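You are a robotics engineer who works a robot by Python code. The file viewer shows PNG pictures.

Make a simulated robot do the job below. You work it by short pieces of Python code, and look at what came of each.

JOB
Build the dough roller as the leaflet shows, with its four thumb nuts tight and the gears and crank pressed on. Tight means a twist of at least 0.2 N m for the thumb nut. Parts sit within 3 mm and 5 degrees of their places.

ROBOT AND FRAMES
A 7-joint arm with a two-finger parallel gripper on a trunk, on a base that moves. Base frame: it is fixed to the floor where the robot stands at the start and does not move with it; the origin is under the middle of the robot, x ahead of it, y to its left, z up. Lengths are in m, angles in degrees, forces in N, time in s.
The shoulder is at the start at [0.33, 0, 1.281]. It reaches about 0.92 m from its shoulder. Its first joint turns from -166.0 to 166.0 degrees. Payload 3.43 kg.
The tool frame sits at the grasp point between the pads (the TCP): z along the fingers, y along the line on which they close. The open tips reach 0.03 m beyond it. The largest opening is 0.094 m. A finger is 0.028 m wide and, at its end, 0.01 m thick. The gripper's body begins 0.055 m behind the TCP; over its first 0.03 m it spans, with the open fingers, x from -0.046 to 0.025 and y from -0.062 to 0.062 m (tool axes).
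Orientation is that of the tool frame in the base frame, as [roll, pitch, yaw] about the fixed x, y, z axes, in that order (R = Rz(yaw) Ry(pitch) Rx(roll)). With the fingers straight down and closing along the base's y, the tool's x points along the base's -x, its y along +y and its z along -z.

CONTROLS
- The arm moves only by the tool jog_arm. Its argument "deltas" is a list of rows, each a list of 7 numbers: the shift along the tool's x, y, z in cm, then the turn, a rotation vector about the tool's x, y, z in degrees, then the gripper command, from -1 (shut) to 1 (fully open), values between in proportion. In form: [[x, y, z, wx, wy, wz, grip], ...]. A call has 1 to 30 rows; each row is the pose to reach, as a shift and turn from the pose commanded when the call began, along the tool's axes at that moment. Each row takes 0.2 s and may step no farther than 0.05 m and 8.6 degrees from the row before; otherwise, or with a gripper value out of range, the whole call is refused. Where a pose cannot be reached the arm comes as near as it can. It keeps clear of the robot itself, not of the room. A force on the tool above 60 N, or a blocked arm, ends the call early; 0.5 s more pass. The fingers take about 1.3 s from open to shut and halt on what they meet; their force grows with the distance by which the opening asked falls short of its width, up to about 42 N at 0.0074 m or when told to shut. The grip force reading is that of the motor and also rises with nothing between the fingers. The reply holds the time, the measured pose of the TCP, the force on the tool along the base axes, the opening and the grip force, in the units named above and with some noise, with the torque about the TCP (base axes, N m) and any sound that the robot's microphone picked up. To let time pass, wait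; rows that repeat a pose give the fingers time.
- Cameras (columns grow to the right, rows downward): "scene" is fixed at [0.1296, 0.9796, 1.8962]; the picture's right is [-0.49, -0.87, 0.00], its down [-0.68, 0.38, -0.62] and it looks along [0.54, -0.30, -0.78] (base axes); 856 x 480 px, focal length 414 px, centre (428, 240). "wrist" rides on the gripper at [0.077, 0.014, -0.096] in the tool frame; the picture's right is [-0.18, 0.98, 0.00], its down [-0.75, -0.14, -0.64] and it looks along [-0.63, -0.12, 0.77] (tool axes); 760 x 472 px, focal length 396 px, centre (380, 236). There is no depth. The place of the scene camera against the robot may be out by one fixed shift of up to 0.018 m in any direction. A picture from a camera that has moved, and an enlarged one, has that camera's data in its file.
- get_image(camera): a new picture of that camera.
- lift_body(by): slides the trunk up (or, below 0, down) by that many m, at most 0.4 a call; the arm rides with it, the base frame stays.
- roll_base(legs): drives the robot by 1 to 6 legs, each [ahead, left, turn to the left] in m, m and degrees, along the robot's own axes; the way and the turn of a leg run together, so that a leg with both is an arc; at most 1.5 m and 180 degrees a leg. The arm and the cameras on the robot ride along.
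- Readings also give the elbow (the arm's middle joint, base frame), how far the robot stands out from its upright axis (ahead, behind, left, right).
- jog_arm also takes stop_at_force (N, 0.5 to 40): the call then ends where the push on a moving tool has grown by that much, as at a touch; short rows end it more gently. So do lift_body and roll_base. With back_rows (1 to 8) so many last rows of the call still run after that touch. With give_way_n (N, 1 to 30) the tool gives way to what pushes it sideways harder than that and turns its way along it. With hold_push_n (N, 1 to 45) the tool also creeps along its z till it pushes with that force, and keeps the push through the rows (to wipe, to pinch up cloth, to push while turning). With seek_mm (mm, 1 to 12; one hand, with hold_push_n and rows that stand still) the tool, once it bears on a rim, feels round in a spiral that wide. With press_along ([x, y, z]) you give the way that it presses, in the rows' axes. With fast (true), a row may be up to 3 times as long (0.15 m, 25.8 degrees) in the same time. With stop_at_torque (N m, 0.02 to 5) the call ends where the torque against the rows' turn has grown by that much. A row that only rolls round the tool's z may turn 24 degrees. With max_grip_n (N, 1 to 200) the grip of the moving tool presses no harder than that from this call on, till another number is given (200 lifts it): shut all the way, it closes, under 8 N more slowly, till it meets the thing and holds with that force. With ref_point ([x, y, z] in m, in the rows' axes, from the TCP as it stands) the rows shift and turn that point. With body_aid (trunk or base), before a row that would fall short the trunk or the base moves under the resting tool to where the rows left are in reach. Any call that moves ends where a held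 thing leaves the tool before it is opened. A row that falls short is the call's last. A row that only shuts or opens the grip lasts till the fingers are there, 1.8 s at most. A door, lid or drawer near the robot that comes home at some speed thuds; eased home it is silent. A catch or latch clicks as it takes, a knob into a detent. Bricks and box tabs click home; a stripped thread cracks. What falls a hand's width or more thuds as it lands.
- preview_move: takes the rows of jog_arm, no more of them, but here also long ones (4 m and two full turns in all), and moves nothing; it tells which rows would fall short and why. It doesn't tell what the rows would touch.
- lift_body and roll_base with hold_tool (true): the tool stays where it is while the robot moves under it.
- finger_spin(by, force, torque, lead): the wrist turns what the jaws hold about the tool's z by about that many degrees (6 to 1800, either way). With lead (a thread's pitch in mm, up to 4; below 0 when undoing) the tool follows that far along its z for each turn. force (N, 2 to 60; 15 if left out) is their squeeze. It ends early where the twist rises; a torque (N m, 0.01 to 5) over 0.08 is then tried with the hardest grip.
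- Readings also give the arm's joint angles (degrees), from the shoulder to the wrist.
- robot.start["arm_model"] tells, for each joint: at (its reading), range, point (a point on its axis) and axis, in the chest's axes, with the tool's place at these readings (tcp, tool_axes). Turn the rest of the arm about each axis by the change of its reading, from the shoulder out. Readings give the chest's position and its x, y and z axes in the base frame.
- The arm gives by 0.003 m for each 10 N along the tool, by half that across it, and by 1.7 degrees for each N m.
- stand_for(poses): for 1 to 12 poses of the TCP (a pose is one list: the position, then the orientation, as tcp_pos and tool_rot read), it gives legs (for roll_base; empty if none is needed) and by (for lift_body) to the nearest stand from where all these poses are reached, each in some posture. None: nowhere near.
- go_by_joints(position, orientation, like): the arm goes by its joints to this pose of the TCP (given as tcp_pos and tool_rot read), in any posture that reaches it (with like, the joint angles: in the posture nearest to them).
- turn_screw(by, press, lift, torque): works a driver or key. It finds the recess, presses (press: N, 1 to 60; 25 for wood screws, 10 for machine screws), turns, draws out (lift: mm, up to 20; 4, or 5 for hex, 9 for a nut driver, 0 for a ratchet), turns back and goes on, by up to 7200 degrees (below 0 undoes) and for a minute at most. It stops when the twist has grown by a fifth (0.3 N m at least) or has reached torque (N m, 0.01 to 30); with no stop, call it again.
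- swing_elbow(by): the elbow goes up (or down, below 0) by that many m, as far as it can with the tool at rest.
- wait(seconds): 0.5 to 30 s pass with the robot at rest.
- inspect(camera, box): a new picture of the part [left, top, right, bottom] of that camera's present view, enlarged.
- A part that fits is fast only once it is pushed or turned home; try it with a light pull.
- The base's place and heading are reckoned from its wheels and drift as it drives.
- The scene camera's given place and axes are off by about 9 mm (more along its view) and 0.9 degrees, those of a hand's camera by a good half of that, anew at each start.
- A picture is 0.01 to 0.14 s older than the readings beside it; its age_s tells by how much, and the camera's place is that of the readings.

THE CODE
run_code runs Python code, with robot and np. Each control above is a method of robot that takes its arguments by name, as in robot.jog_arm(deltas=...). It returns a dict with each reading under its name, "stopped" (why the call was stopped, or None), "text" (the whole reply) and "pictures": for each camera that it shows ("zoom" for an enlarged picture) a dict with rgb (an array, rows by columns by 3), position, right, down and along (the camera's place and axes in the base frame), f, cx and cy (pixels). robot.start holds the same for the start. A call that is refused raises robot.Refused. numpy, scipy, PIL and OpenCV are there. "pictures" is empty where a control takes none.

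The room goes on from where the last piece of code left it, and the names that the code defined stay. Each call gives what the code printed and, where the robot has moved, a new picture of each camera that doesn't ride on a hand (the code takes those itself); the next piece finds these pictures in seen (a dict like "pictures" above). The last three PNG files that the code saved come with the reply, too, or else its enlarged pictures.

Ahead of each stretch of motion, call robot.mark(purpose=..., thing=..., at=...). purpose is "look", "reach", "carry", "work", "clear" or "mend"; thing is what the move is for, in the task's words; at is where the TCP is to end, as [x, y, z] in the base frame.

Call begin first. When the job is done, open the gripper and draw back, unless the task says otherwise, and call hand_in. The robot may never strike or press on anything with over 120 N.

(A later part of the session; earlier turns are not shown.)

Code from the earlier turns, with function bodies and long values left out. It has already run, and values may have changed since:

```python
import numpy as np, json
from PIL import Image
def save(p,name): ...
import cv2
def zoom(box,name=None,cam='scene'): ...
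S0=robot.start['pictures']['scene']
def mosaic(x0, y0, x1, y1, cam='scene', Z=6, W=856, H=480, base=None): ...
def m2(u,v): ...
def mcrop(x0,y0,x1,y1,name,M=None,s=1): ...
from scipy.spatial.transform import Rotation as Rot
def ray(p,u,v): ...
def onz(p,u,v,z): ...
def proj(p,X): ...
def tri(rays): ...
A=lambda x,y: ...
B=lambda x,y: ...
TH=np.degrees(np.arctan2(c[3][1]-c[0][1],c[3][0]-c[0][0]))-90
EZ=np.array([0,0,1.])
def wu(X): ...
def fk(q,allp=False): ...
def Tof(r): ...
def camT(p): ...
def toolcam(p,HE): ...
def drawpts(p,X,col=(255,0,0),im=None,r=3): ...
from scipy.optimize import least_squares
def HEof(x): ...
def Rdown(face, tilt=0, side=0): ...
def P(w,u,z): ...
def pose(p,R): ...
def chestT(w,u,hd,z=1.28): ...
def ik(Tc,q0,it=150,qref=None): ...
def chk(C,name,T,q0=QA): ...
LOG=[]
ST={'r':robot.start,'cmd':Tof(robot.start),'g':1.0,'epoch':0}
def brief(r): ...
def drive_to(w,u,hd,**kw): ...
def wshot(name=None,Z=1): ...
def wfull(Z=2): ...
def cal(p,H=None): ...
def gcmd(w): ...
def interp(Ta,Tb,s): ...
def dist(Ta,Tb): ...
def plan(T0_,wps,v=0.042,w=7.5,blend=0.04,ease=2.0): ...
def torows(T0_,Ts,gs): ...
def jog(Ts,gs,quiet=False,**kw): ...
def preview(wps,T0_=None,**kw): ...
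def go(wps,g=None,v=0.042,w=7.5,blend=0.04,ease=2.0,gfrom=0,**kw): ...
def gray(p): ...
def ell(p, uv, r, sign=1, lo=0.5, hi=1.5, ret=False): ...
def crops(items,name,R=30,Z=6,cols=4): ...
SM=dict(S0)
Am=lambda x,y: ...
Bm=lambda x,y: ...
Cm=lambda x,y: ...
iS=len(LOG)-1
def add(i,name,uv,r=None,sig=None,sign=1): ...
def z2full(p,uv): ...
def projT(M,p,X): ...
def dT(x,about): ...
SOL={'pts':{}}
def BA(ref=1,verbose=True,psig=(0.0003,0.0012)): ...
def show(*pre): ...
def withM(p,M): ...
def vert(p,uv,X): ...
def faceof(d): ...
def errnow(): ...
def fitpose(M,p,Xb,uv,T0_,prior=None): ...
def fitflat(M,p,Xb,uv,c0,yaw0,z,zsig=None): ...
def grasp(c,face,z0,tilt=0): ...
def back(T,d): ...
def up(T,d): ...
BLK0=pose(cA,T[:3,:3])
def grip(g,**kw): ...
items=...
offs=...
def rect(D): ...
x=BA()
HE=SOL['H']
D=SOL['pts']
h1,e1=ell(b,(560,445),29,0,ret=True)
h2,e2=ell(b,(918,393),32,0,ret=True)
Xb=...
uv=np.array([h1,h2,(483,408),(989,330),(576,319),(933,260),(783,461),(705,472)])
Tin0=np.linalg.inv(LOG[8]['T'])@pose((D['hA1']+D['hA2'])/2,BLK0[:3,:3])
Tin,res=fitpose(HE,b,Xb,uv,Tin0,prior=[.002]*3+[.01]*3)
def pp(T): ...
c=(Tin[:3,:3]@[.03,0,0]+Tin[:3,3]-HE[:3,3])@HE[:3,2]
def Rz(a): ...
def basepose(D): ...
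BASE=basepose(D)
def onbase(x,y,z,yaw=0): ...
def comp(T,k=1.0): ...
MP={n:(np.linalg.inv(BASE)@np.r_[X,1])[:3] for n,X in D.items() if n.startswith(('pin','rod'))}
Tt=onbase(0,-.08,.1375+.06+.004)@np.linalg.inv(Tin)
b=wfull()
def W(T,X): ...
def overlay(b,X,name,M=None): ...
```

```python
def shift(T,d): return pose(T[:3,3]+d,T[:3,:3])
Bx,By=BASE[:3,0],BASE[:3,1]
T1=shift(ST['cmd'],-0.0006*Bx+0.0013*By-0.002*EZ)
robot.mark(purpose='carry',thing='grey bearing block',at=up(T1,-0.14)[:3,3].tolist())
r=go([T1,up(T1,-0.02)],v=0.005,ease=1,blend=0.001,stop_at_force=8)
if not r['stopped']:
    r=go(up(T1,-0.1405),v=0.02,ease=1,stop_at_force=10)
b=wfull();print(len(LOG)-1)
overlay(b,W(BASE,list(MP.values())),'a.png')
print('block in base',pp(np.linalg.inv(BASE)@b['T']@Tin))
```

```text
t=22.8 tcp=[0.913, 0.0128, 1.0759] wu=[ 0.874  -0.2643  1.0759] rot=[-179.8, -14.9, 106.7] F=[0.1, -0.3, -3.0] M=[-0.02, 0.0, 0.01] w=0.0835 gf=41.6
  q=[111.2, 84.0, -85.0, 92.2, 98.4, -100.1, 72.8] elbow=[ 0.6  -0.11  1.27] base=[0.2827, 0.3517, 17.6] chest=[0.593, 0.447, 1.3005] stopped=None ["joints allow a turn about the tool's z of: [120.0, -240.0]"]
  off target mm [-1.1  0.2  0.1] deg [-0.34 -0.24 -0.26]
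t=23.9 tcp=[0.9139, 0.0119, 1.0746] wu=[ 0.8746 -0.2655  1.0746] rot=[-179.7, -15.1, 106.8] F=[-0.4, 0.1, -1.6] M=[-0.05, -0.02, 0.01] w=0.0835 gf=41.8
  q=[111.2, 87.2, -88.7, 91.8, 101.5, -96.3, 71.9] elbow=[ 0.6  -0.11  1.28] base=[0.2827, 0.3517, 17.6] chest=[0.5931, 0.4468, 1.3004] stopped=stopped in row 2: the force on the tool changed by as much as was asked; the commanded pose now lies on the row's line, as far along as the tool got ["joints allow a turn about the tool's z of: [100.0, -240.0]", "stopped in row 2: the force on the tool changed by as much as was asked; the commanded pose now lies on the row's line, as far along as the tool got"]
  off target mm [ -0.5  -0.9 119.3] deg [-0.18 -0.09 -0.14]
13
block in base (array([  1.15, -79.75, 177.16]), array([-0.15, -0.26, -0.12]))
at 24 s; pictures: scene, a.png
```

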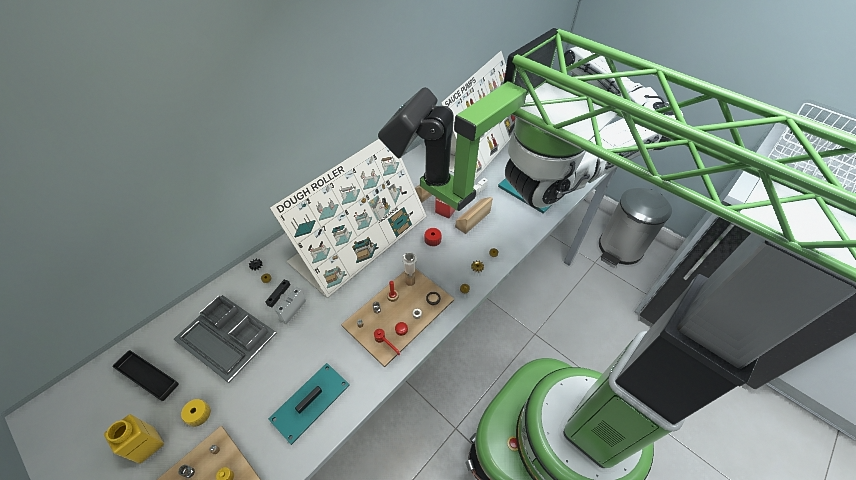

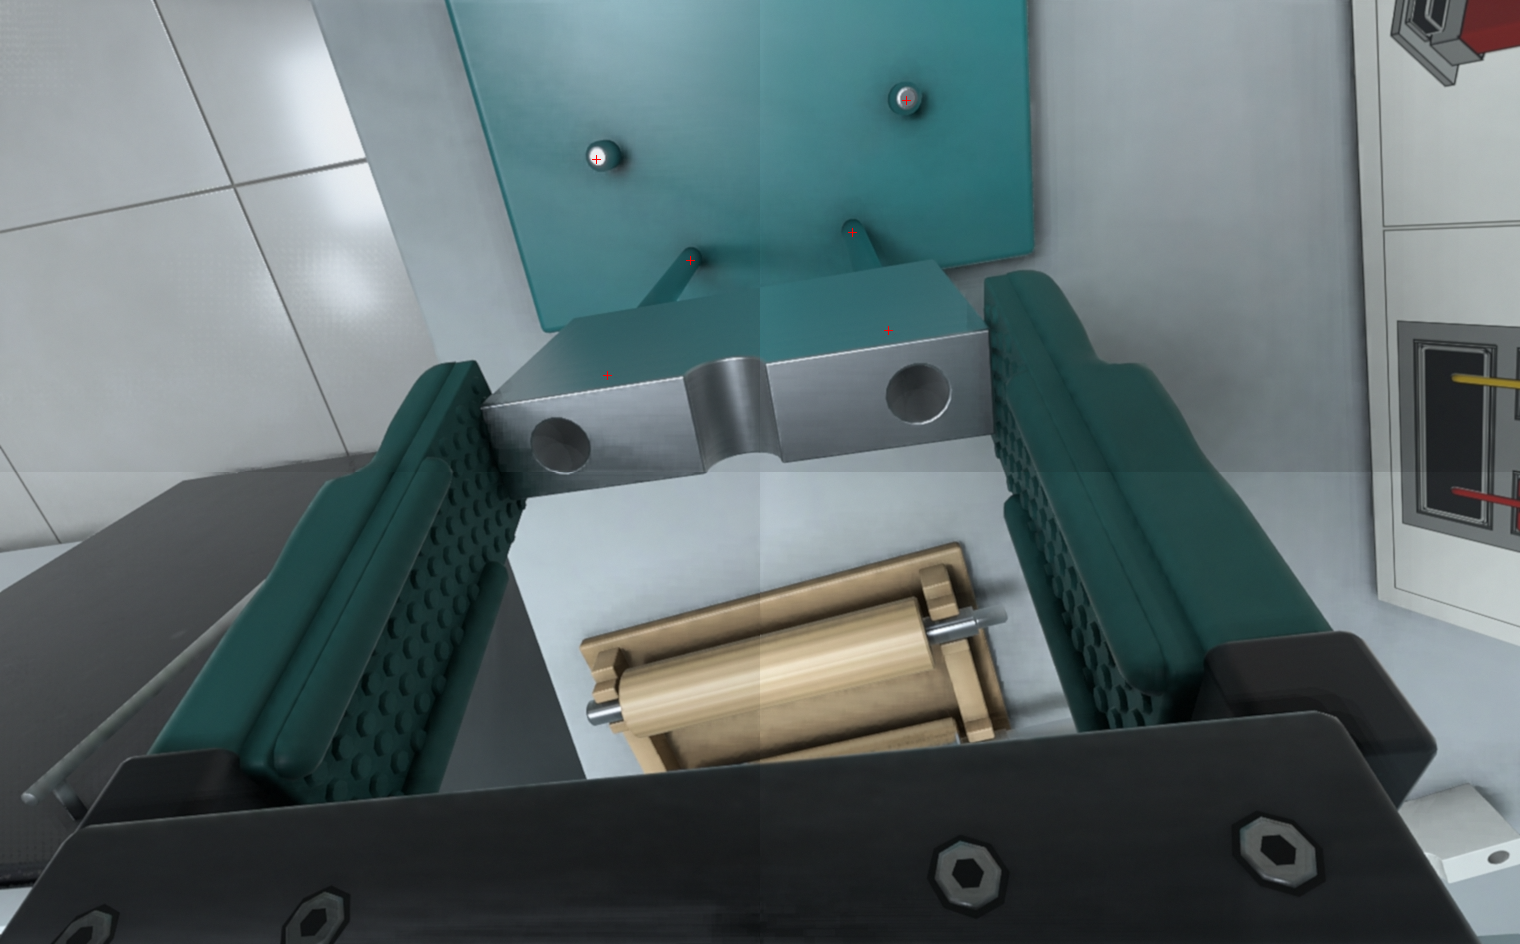

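```python
RP={0:([0.6476,-0.2603,1.1811],[180,0,-180]),1:([0.9729,0.2937,1.1801],[180,0,-162.8]),2:([1.0558,0.4083,1.1309],[-179.7,.3,137.4]),4:([1.1773,0.4329,0.9864],[179.9,.1,117.4]),5:([1.1768,0.4337,0.9423],[179.9,0,117.4]),6:([1.1705,0.4893,0.9747],[-180,-15.1,120.9]),7:([1.1699,0.4887,0.9383],[-179.8,-15.1,120.5]),8:([1.1688,0.4904,0.9384],[-179.7,-15.1,120.3]),9:([0.9318,0.265,1.1248],[179.9,-15,109.7]),10:([0.8541,0.2164,1.1188],[179.8,-15.2,107.9]),11:([0.8981,0.0624,1.1133],[179.8,-15.1,107.8]),12:([0.9132,0.0107,1.0982],[-179.7,-14.9,106.8]),13:([0.9139,0.0119,1.0746],[-179.7,-15.1,106.8])}
dd=[]
for i,(p_,e_) in RP.items():
    d=np.linalg.inv(Tof({'tcp_pos':p_,'tool_rot':e_}))@LOG[i]['T'];dd.append(np.r_[d[:3,3]*1000,np.degrees(Rot.from_matrix(d[:3,:3]).as_rotvec())]);print(i,dd[-1].round(2))
print(np.mean(dd,0),np.std(dd,0))
```

```text
0 [ 0.7  1.6  0.3 -0.  -0.  -0. ]
1 [-0.49  0.02 -0.66 -0.09  0.16 -0.15]
2 [ 0.11  0.47  1.5  -0.03  0.2  -0.2 ]
4 [-0.28  1.34 -0.46 -0.    0.18 -0.17]
5 [-0.81  2.51  1.5   0.01  0.13 -0.2 ]
6 [ 0.67  0.46  0.24  0.01  0.13 -0.12]
7 [-0.53  1.23 -0.81 -0.12  0.16 -0.02]
8 [-1.07  1.42 -0.6  -0.19  0.1  -0.14]
9 [ 0.4  -0.24 -1.97 -0.08  0.11 -0.13]
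10 [-0.02  0.81 -1.24 -0.03  0.02 -0.03]
11 [-0.23  1.39  0.17  0.08  0.06 -0.12]
12 [-0.93  1.77 -1.05 -0.02  0.15 -0.07]
13 [-0.57  0.97 -0.3  -0.22  0.04 -0.08]
[-0.2334  1.0573 -0.2597 -0.0522  0.1125 -0.1095] [0.5587 0.7245 0.9641 0.0806 0.0611 0.0639]
at 24 s; pictures: none, as the robot has not moved
```

```python
OFF=pose(np.array([-.23,1.06,-.26])/1000,Rot.from_rotvec(np.radians([-.05,.11,-.11])).as_matrix())
def jog(Ts,gs,quiet=False,**kw):
    c0=ST['cmd']
    r=robot.jog_arm(deltas=torows(c0,Ts,gs),**kw);ST['r']=r;ST['g']=gs[-1]
    special=any(k in kw for k in('hold_push_n','give_way_n','seek_mm'))
    M=Tof(r)@OFF;d=dist(M,Ts[-1])
    if special: ST['cmd']=M
    elif r['stopped'] and "on the row's line" in r['stopped']:
        L=[c0]+list(Ts);cand=[interp(L[i],L[i+1],s) for i in range(len(Ts)) for s in np.linspace(0,1,21)]
        ST['cmd']=min(cand,key=lambda T:dist(T,M)[0]+dist(T,M)[1]*.002)
    elif r['stopped']: ST['cmd']=M
    else: ST['cmd']=Ts[-1]
    if not quiet: brief(r);print('  off target mm',(wu(M[:3,3]-Ts[-1][:3,3])*1000).round(1),'deg',np.degrees(Rot.from_matrix(M[:3,:3]@Ts[-1][:3,:3].T).as_rotvec()).round(2))
    return r
def brief(r):
    T=Tof(r)
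    s=f"t={r['time']} wu={wu(T[:3,3]).round(4)} rot={r['tool_rot']} F={r['contact_force']} M={r['torque']} w={r['gripper_width']} gf={r['grasp_force']}\n  q={r['joint angles']} elbow={wu(np.array(r['elbow'])).round(2)} chestz={r['chest position'][2]}"
    known=('time','tcp_pos','tool_rot','contact_force','torque','gripper_width','grasp_force','joint angles','elbow','trunk travel','robot x','stands out','chest','joints allow')
    ex=[l for l in r['text'].split('\n') if not l.startswith(known)]
    print(s, ex if ex else '')
_wf=wfull
def wfull(Z=2):
    b=_wf(Z);b['cmd']=ST['cmd'].copy();b['reply']=Tof(ST['r'])@OFF;b['i']=len(LOG)-1
    print('pic',b['i'],'pic-cmd mm',(wu(b['T'][:3,3]-b['cmd'][:3,3])*1000).round(1));return b
ST['cmd']=up(T1,-0.0213)
T2=shift(T1,-0.0007*Bx)
r=go([up(T2,-0.03),up(T2,-0.1405)],v=0.005,ease=1,blend=0.003,stop_at_force=18)
b=wfull()
overlay(b,W(BASE,list(MP.values())),'a.png')
print('block in base',pp(np.linalg.inv(BASE)@b['T']@Tin))
```

```text
t=25.2 wu=[ 0.8727 -0.2641  1.0745] rot=[-179.7, -15.0, 106.8] F=[-0.2, 0.2, -1.4] M=[-0.09, 0.05, 0.01] w=0.0835 gf=42.0
  q=[111.3, 87.0, -88.5, 92.2, 101.2, -96.6, 72.2] elbow=[ 0.6  -0.11  1.28] chestz=1.3004 ["stopped in row 4: the force on the tool changed by as much as was asked; the commanded pose now lies on the row's line, as far along as the tool got"]
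  off target mm [ -0.6   0.1 119.4] deg [-0.14 -0.16 -0.05]
pic 14 pic-cmd mm [-0.1 -0.7  0.3]
block in base (array([  0.57, -78.89, 177.2 ]), array([-0.18, -0.16, -0.03]))
at 25 s; pictures: scene, a.png
```

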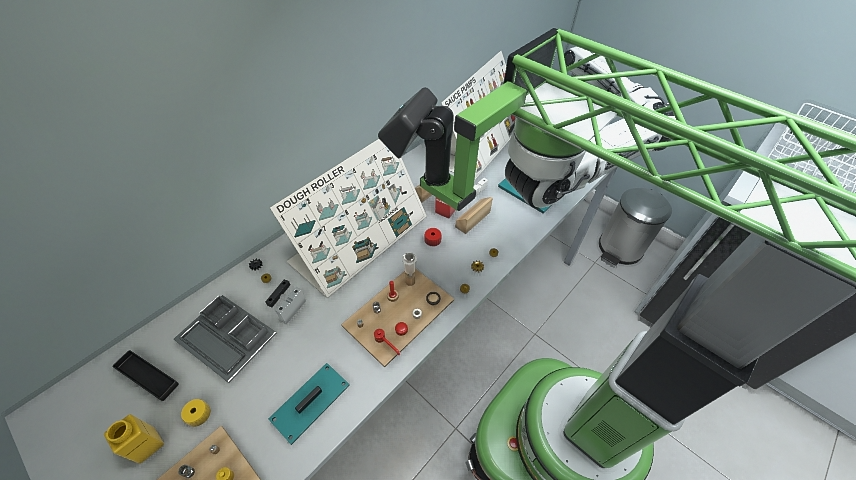

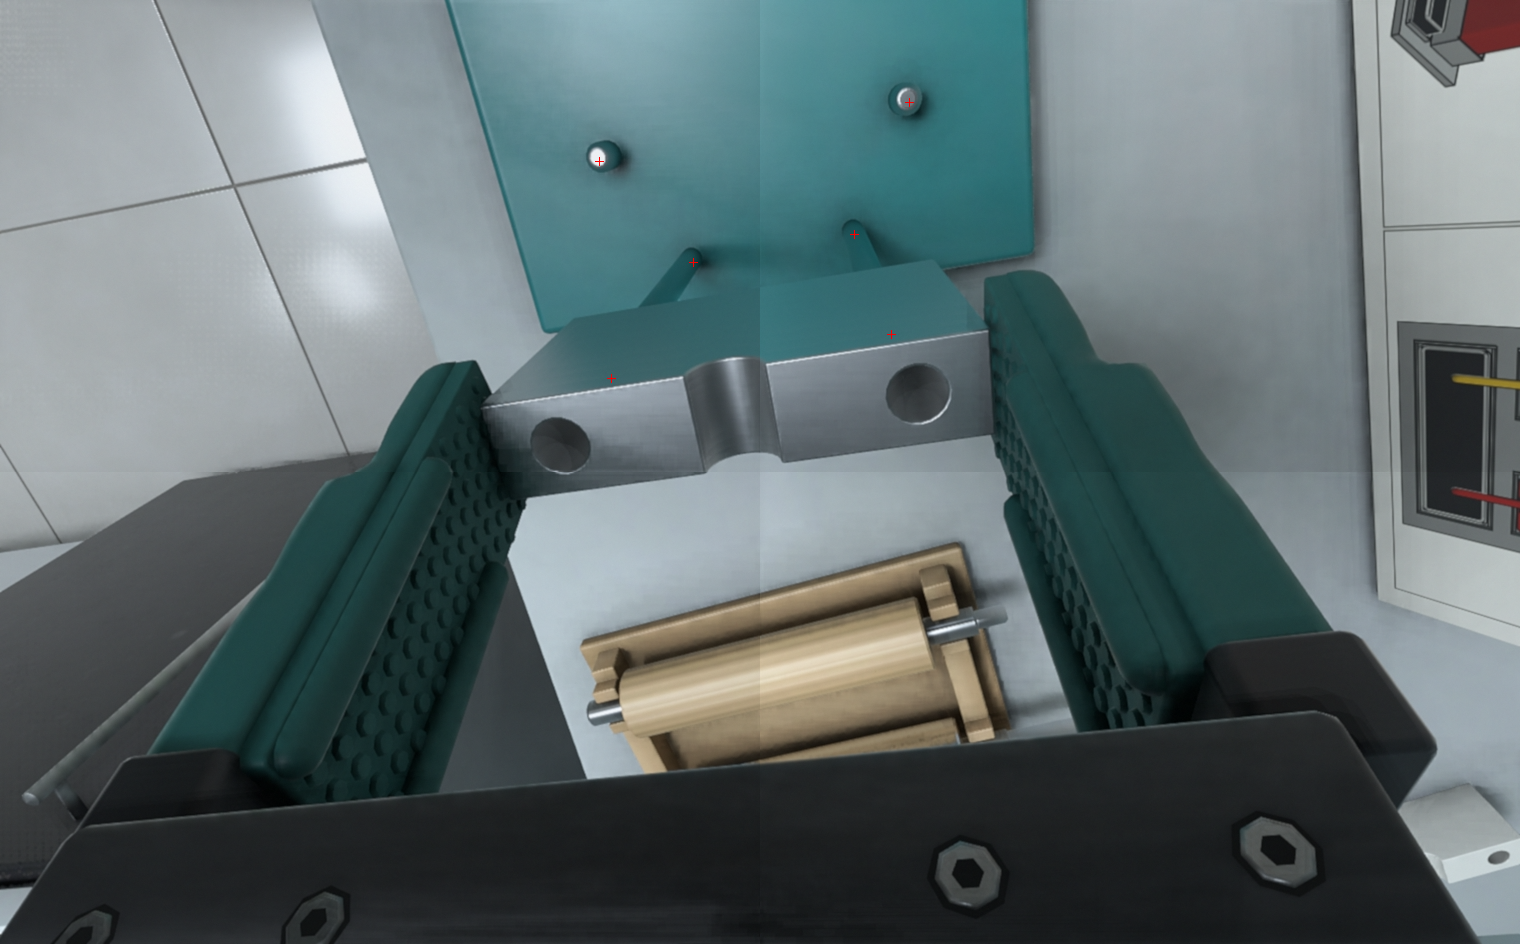

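```python
b=LOG[14]
pz_=zoom([270,30,490,200],cam='wrist');pz_=dict(pz_)
im=pz_['rgb'].copy();im=cv2.resize(im,None,fx=2,fy=2,interpolation=cv2.INTER_CUBIC);q=dict(pz_);q['f']*=2;q['cx']*=2;q['cy']*=2
for sx in(-.03,.03):
    for dx in(-.004,0,.004):
        uv=projT(HE,q,W(Tin,[[sx+dx,0,-.06],[sx+dx,0,-.177]]));cv2.line(im,tuple(np.round(uv[0]*8).astype(int)),tuple(np.round(uv[1]*8).astype(int)),(255,0,0),1,cv2.LINE_AA,3)
Image.fromarray(im).save('a.png')
p1=ell(b,(597,156),8,-1);p2=ell(b,(906,98),10,-1,lo=.6,hi=1.3);print(p1,p2)
def fixcam(b,X,uv,sig=0.7,ps=(.0007,.0012)):
    T=b['T']
    def f(x): return np.r_[((projT(dT(x,T[:3,3]+[0,0,.1])@T@HE,b,X)-uv)/np.reshape(sig,(-1,1))).ravel(),x[:3]/ps[0],x[3:]/ps[1]]
    s=least_squares(f,np.zeros(6),x_scale=.001);return dT(s.x,T[:3,3]+[0,0,.1])@T,s.fun
Tf,res=fixcam(b,W(BASE,[MP['pinFR'],MP['pinBR']]),np.array([p1,p2]));print(res.round(1))
print('block in base',pp(np.linalg.inv(BASE)@Tf@Tin))
r=robot.wait(seconds=0.5);ST['r']=r;brief(r)
```

```text
[597.2321 156.7229] [905.6584  98.0968]
[-0.8  0.3  1.1  0.3  1.3 -1.2  1.  -0.5 -0.6 -0.1]
block in base (array([  1.21, -80.07, 177.87]), array([-0.23, -0.19, -0.04]))
t=25.7 wu=[ 0.8727 -0.2641  1.0745] rot=[-179.7, -15.1, 106.8] F=[-1.2, -0.8, -2.4] M=[-0.04, 0.03, 0.03] w=0.0835 gf=42.1
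  q=[111.3, 86.9, -88.5, 92.1, 101.2, -96.6, 72.1] elbow=[ 0.6  -0.11  1.28] chestz=1.3005 ['mean force: [-0.06, -0.8, -2.29]']
at 26 s; pictures: scene, a.png
```

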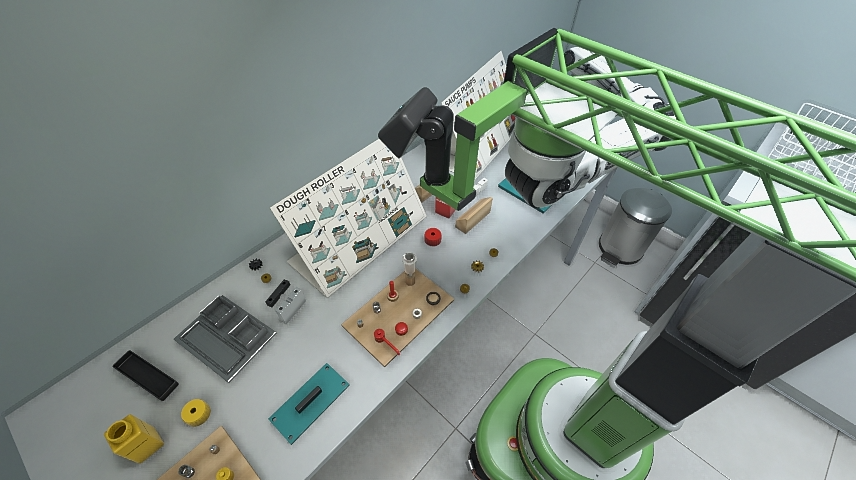

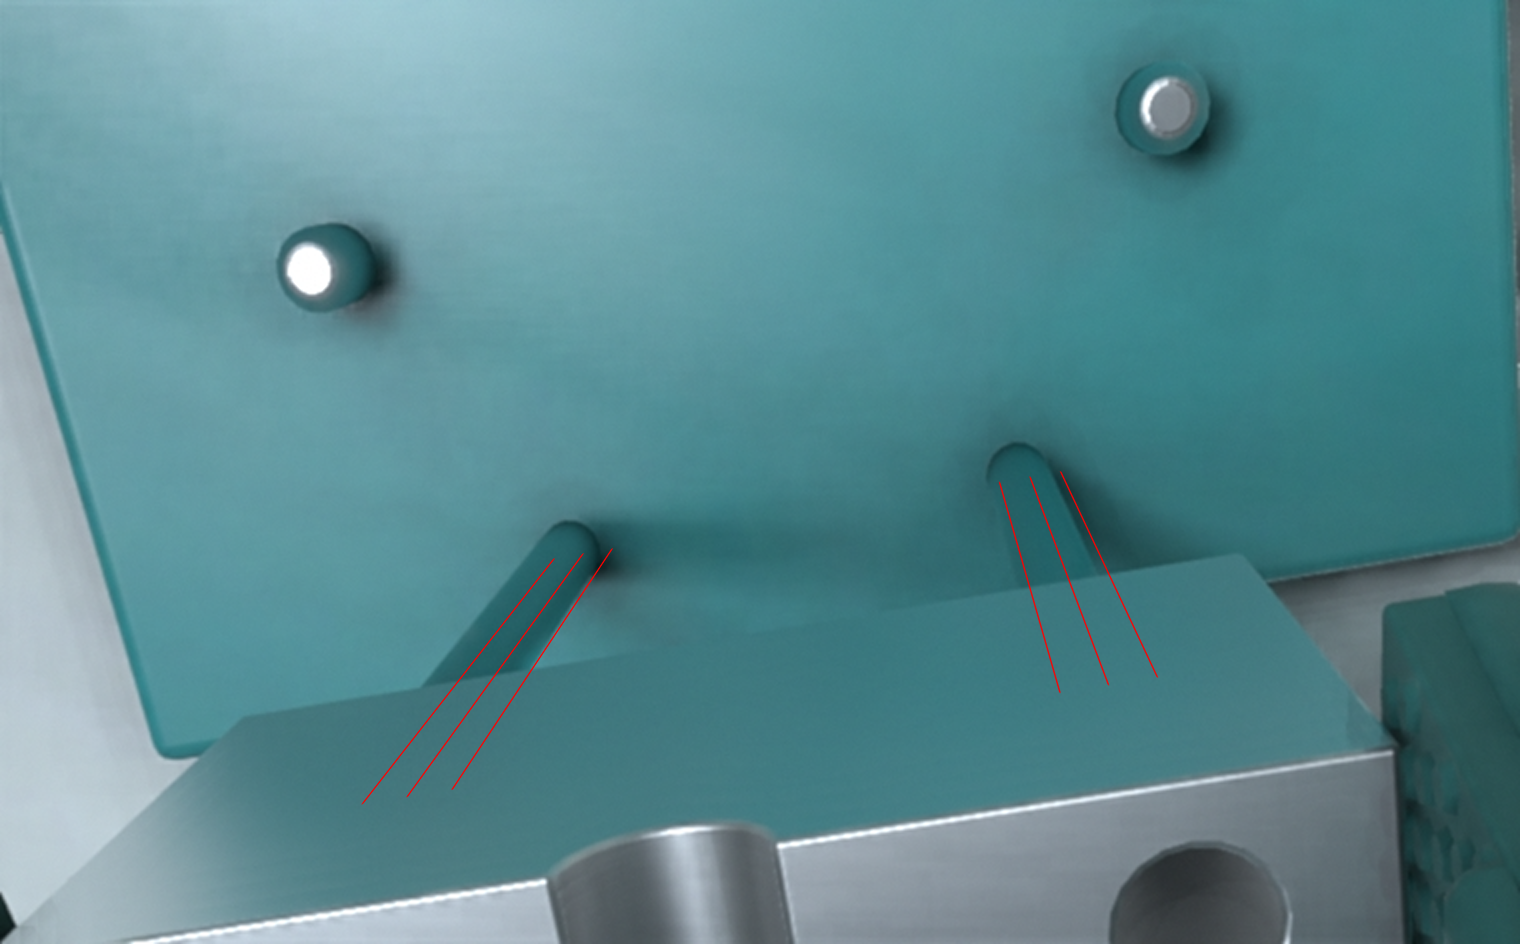

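```python
robot.mark(purpose='mend',thing='grey bearing block',at=up(ST['cmd'],-0.119)[:3,3].tolist())
T2=shift(ST['cmd'],-0.0014*Bx+0.0003*By)
Ts=[up(T2,0.001),up(T2,0.001)]+[up(T2,-d) for d in np.r_[0.002,np.arange(0.006,0.118,0.005),0.1185]]
r=jog(Ts,[-1]*len(Ts),stop_at_force=12)
b=wfull()
overlay(b,W(BASE,list(MP.values())),'a.png')
print('block in base',pp(np.linalg.inv(BASE)@b['T']@Tin))
```

```text
t=27.3 wu=[ 0.8723 -0.2643  1.0744] rot=[-179.9, -15.1, 106.9] F=[2.1, -0.8, -3.3] M=[-0.1, -0.08, 0.05] w=0.0835 gf=42.1
  q=[111.5, 86.7, -88.2, 92.2, 101.1, -96.9, 71.9] elbow=[ 0.6  -0.11  1.28] chestz=1.3003 ["stopped in row 6: the force on the tool changed by as much as was asked; the commanded pose now lies on the row's line, as far along as the tool got"]
  off target mm [ -0.3  -0.4 118.6] deg [ 0.01 -0.32  0.  ]
pic 15 pic-cmd mm [ 0.7 -0.8  0.4]
block in base (array([  0.01, -78.63, 177.45]), array([ 0.01, -0.23, -0.05]))
at 27 s; pictures: scene, a.png
```

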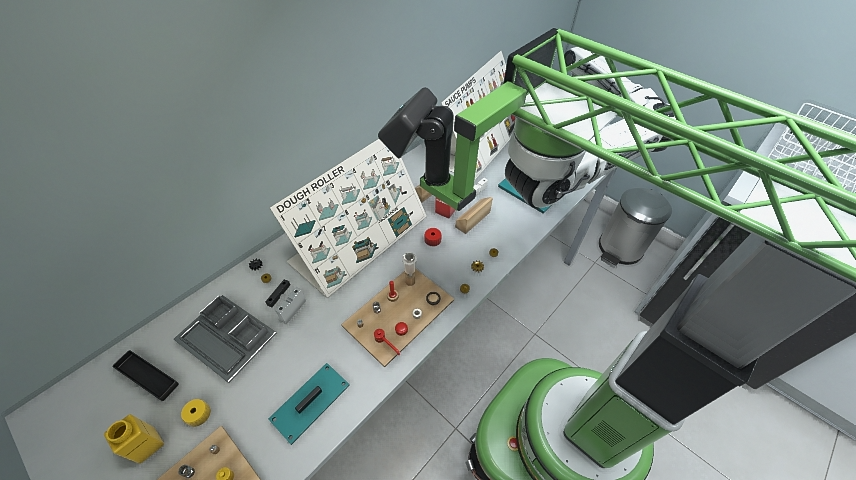

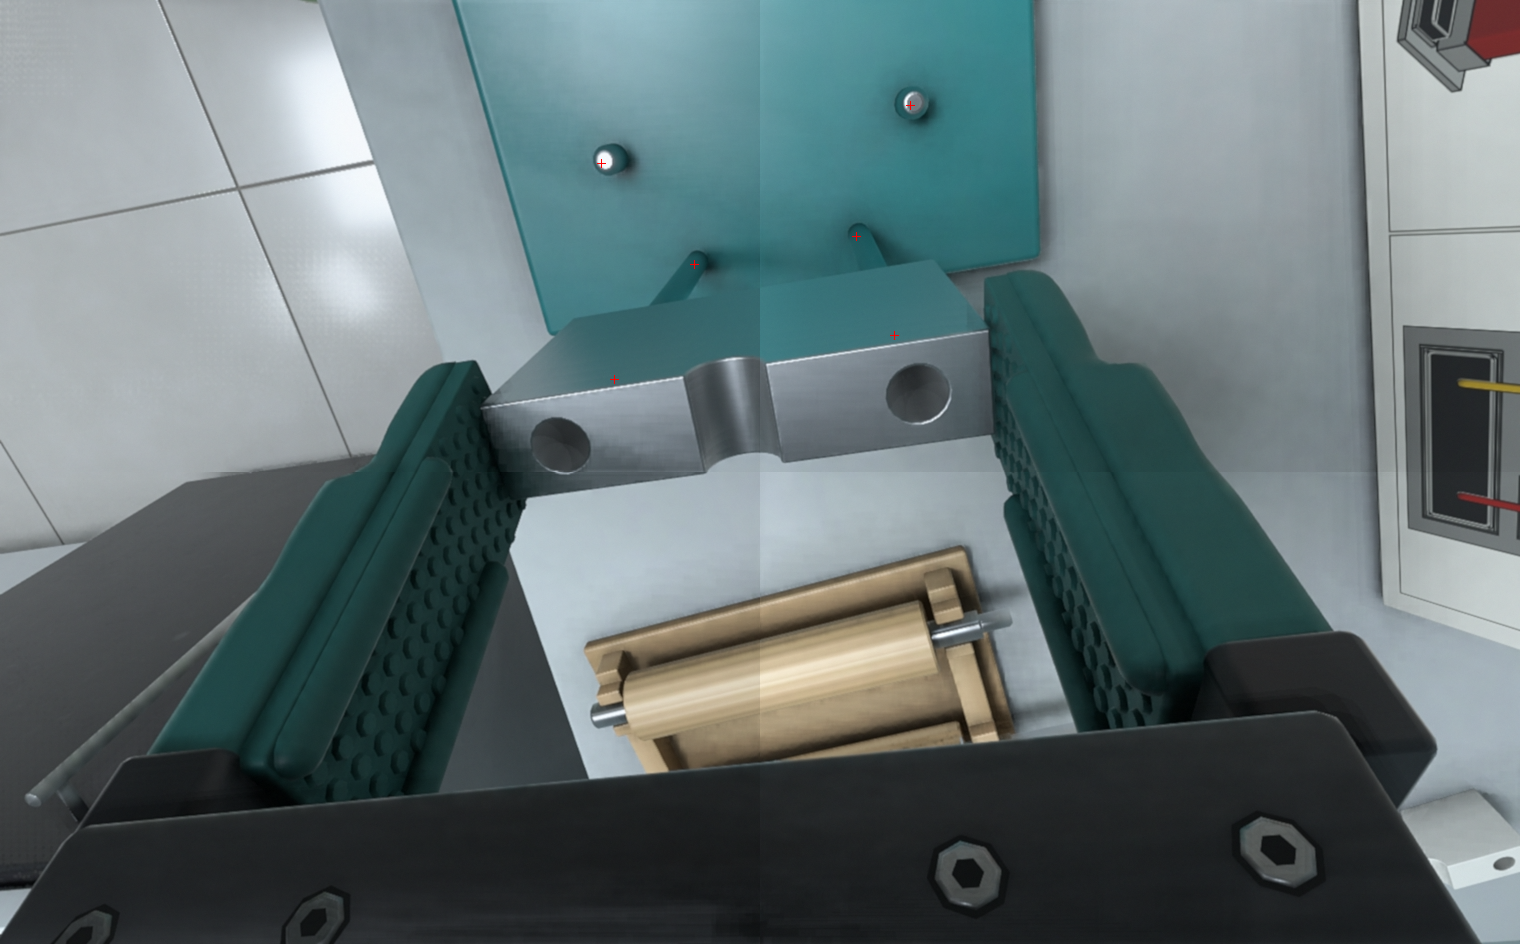

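```python
def pinfix(b,names,r0=None,T=None):
    X=W(BASE,[MP[n] for n in names]);M=b['T']@HE;uv=[]
    for Xi in X:
        u0=projT(M,b,Xi);d=((Xi-M[:3,3])@M[:3,2]);uv.append(ell(b,u0,0.0027*b['f']/d,-1,lo=.6,hi=1.4))
    Tf,res=fixcam(b,X,np.array(uv));return Tf,res,uv
Tf,res,uv=pinfix(b,['pinFR','pinBR']);print(res.round(1),uv)
print('block in base',pp(np.linalg.inv(BASE)@Tf@Tin))
print('with Tin0',pp(np.linalg.inv(BASE)@Tf@Tin0))
crops([(b,q) for q in uv]+[(LOG[7],q) for q in[(560,443),(913,391)]]+[(LOG[8],q) for q in[(560,443),(913,391)]]+[(b,q) for q in[(560,443),(913,391)]],'a.png',R=45,Z=4)
for i in(7,8,9,15): print(i,ell(LOG[i],(560,445),29,0),ell(LOG[i],(916,392),32,0))
```

```text
[-0.9  0.7  0.6 -0.2 -0.7 -1.1  1.  -0.5  0.4  0.2] [array([604.2399, 159.8226]), array([912.3906, 102.1674])]
block in base (array([ -0.76, -79.25, 178.11]), array([-0.01, -0.19, -0.03]))
with Tin0 (array([ -1.61, -80.19, 177.39]), array([ 0.09,  0.06, -0.26]))
7 [559.4667 441.5502] [912.4495 390.3052]
8 [558.4823 444.7075] [917.1891 392.4628]
9 [558.6285 444.8656] [917.2819 392.3761]
15 [559.1058 444.6401] [917.3771 392.4859]
at 27 s; pictures: a.png
```

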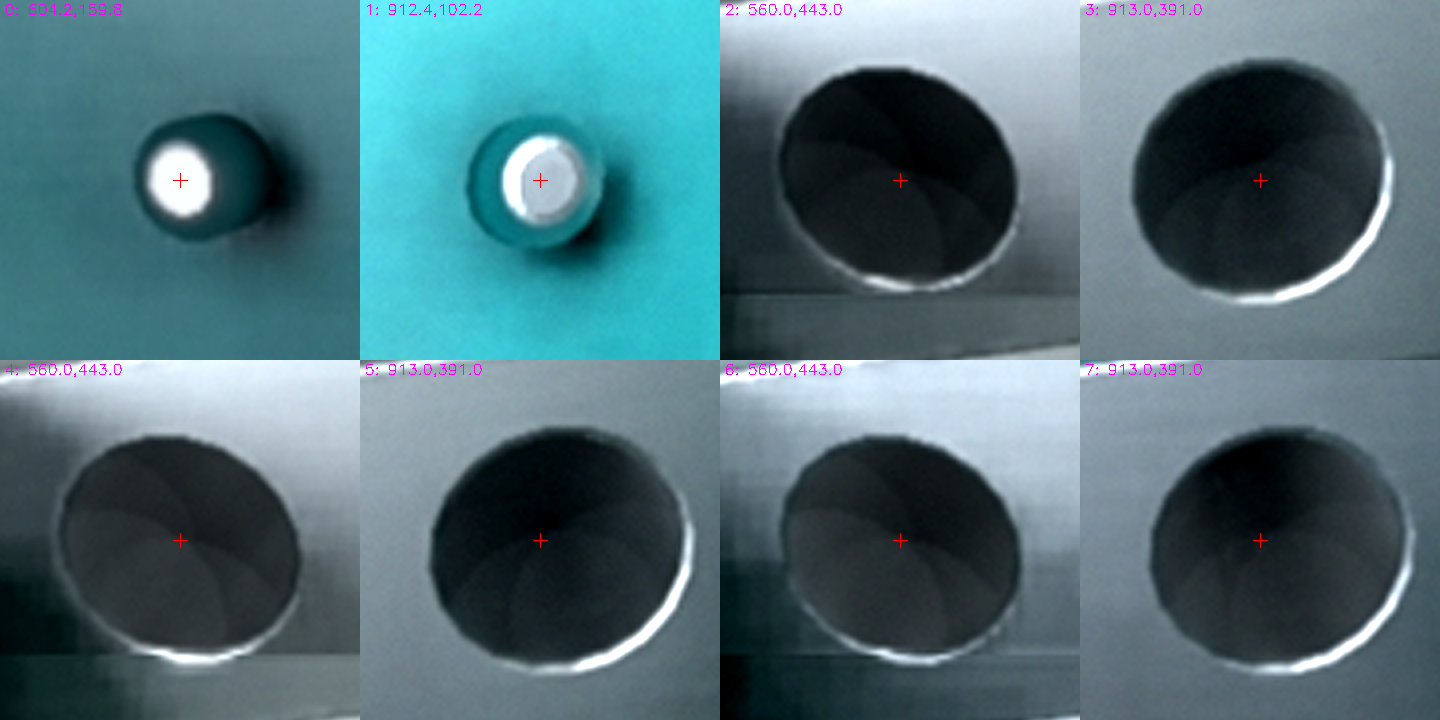

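```python
T2=shift(ST['cmd'],0.0007*Bx-0.0011*By)
Ts=[up(T2,0.001),up(T2,0.001)]+[up(T2,-d) for d in np.r_[0.002,np.arange(0.006,0.118,0.005),0.1185]]
r=jog(Ts,[-1]*len(Ts),stop_at_force=12)
b=wfull()
overlay(b,W(BASE,list(MP.values())),'a.png')
print('block in base',pp(np.linalg.inv(BASE)@b['T']@Tin))
```

```text
t=33.1 wu=[ 0.8732 -0.2644  0.9577] rot=[-180.0, -15.2, 107.0] F=[-0.8, 0.7, 4.7] M=[-0.03, -0.06, 0.02] w=0.0835 gf=41.8
  q=[109.9, 77.4, -96.0, 86.9, 91.8, -89.1, 67.7] elbow=[ 0.61 -0.11  1.22] chestz=1.3017 
  off target mm [-0.1  0.6  1.8] deg [ 0.13 -0.38  0.07]
pic 16 pic-cmd mm [0.3 0.9 2.1]
block in base (array([  0.25, -77.99,  60.61]), array([ 0.01, -0.38,  0.11]))
at 33 s; pictures: scene, a.png
```

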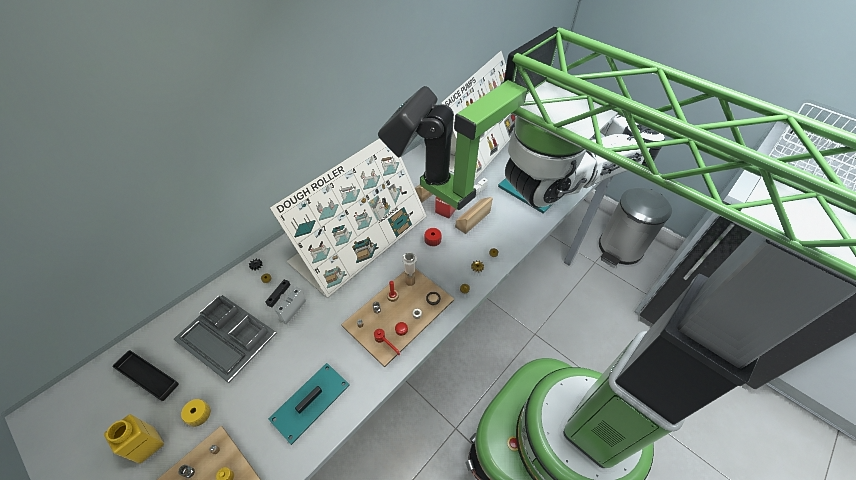

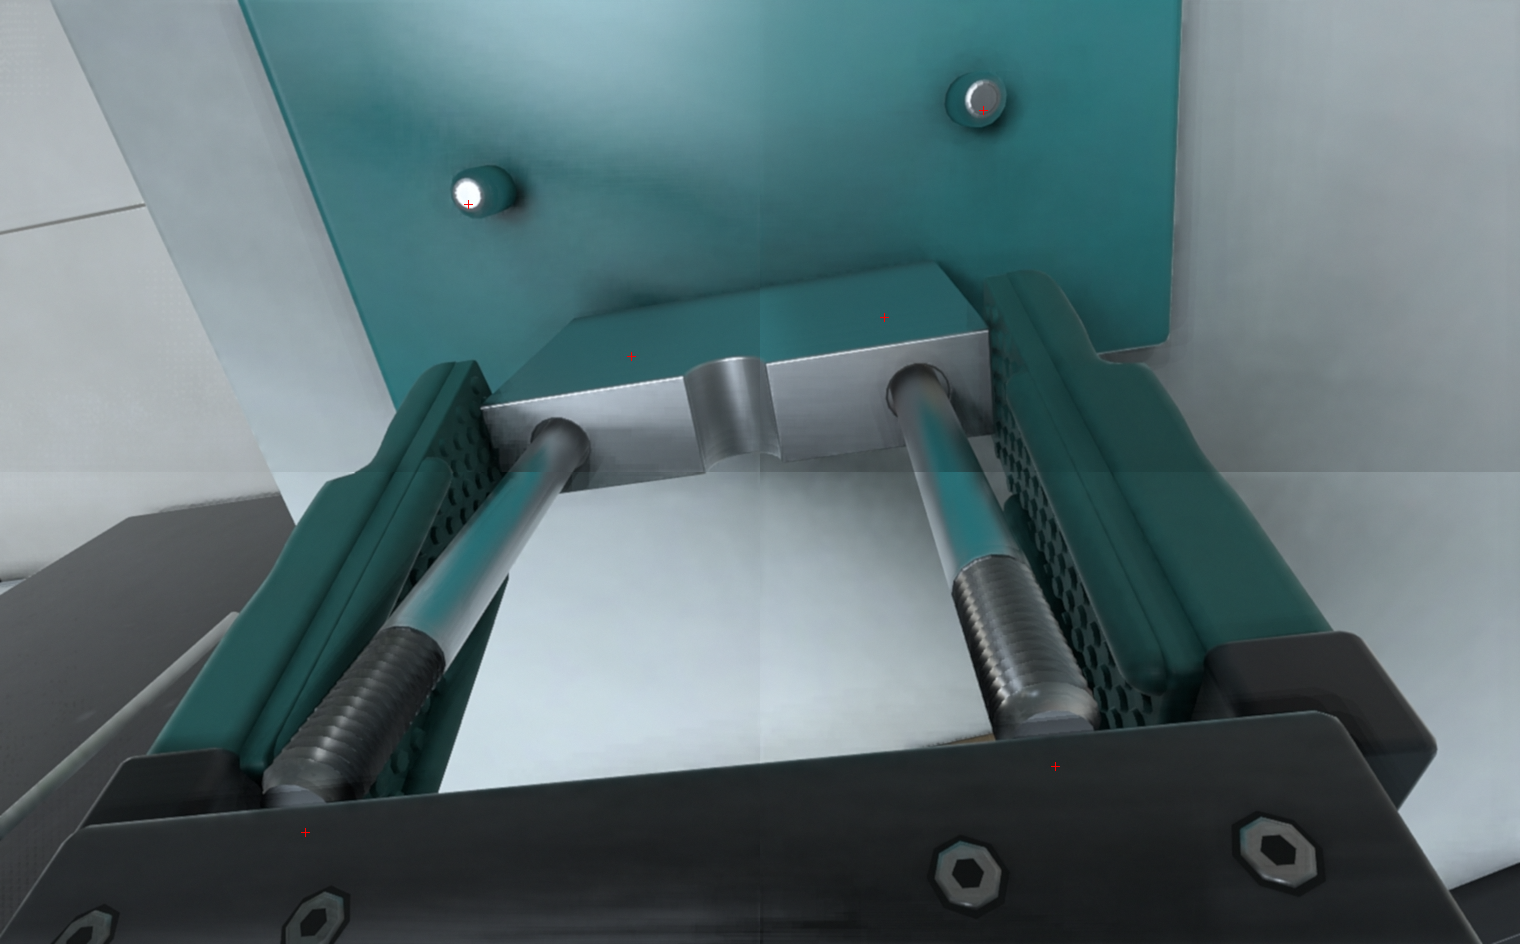

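```python
SC=withM(S0,SOL['Ms'][iS]);SCM=withM(SM,SOL['Ms'][iS]);ZT=0.8597
def onzM(M,p,uv,z):
    d=M[:3,:3]@np.r_[(np.asarray(uv,float)+.5-[p['cx'],p['cy']])/p['f'],1];return M[:3,3]+d*(z-M[2,3])/d[2]
def sc(uv,h): return onzM(SOL['Ms'][iS],SM,uv,ZT+h)
def holes(a,b_,h,r=10):
    u1,u2=ell(SM,a,r),ell(SM,b_,r);X1,X2=sc(u1,h),sc(u2,h);print(wu((X1+X2)/2),faceof(X2-X1).round(2),np.linalg.norm(X2-X1).round(4));return u1,u2,X1,X2
gB=holes(Bm(455,488),Bm(365,591),.06);cBh=holes(Bm(384,439),Bm(302,537),.016)
holes(Am(963,363),Am(874,351),.016,7);holes(Am(944,248),Am(861,229),.034,6)
cB=(gB[2]+gB[3])/2;fB=faceof(gB[3]-gB[2])-90
Tg=grasp(cB,fB,0.020,-15)
T0c=ST['cmd']
way=[up(T0c,0.13),pose(P(1.02,-0.02,1.09),Rdown(-65,-15)),pose(P(1.06,0.30,1.09),Rdown(-25,-15)),pose(P(1.07,0.62,1.07),Rdown(8,-15)),up(Tg,0.05)]
preview(way,blend=0.08)
```

```text
[1.0875 0.7054 0.9197] 104.15 0.0601
[1.1639 0.7019 0.8757] 107.44 0.0603
[ 1.069  -0.5255  0.8757] 29.74 0.0606
[ 1.1427 -0.6127  0.8937] 19.45 0.0601
30 every row is in reach
at 33 s; pictures: scene
```

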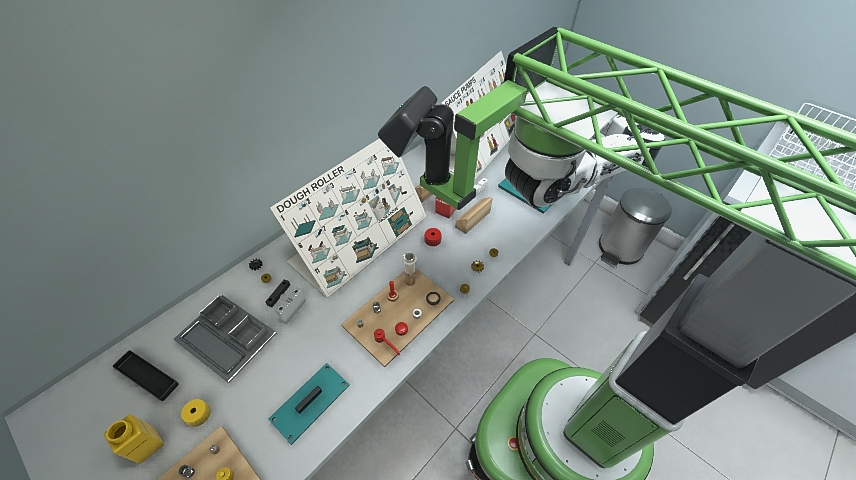

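```python
def release(h,g=1.0,extra=None,v=0.035,**kw):
    T0_=ST['cmd'];wps=[up(T0_,h)]+(extra or [])
    Ts=[T0_]+plan(T0_,wps,v=v,blend=kw.pop('blend',0.02))
    return jog(Ts,[g]*len(Ts),**kw)
robot.mark(purpose='clear',thing='grey bearing block',at=up(T0c,0.115)[:3,3].tolist())
release(0.115)
b=wfull();overlay(b,W(BASE,list(MP.values())),'b.png')
robot.mark(purpose='reach',thing='second grey bearing block',at=Tg[:3,3].tolist())
go(way[1:],v=0.047,blend=[0.1,0.1,0.05])
b=wfull();overlay(b,[gB[2],gB[3],cBh[2],cBh[3]],'a.png')
```

```text
t=36.3 wu=[ 0.8735 -0.2662  1.0702] rot=[-179.8, -15.3, 107.0] F=[0.0, -0.3, 0.2] M=[-0.01, 0.02, -0.02] w=0.094 gf=0.1
  q=[110.9, 85.0, -87.9, 91.2, 99.5, -97.6, 71.6] elbow=[ 0.6  -0.11  1.28] chestz=1.307 
  off target mm [ 0.2 -1.1 -0.7] deg [ 0.17 -0.16  0.13]
pic 17 pic-cmd mm [ 0.7 -1.2  0.3]
t=41.6 wu=[1.0908 0.7073 0.9871] rot=[179.8, -15.1, -148.2] F=[0.4, 0.8, 0.1] M=[-0.01, -0.03, 0.0] w=0.094 gf=0.1
  q=[-18.7, 79.0, -90.4, 69.8, 94.4, -89.9, 73.8] elbow=[1.04 0.4  1.23] chestz=1.3028 
  off target mm [-1.7  1.8 -1.7] deg [0.12 0.32 0.06]
pic 18 pic-cmd mm [ 0.3  0.3 -1.3]
at 42 s; pictures: scene, b.png, a.png
```

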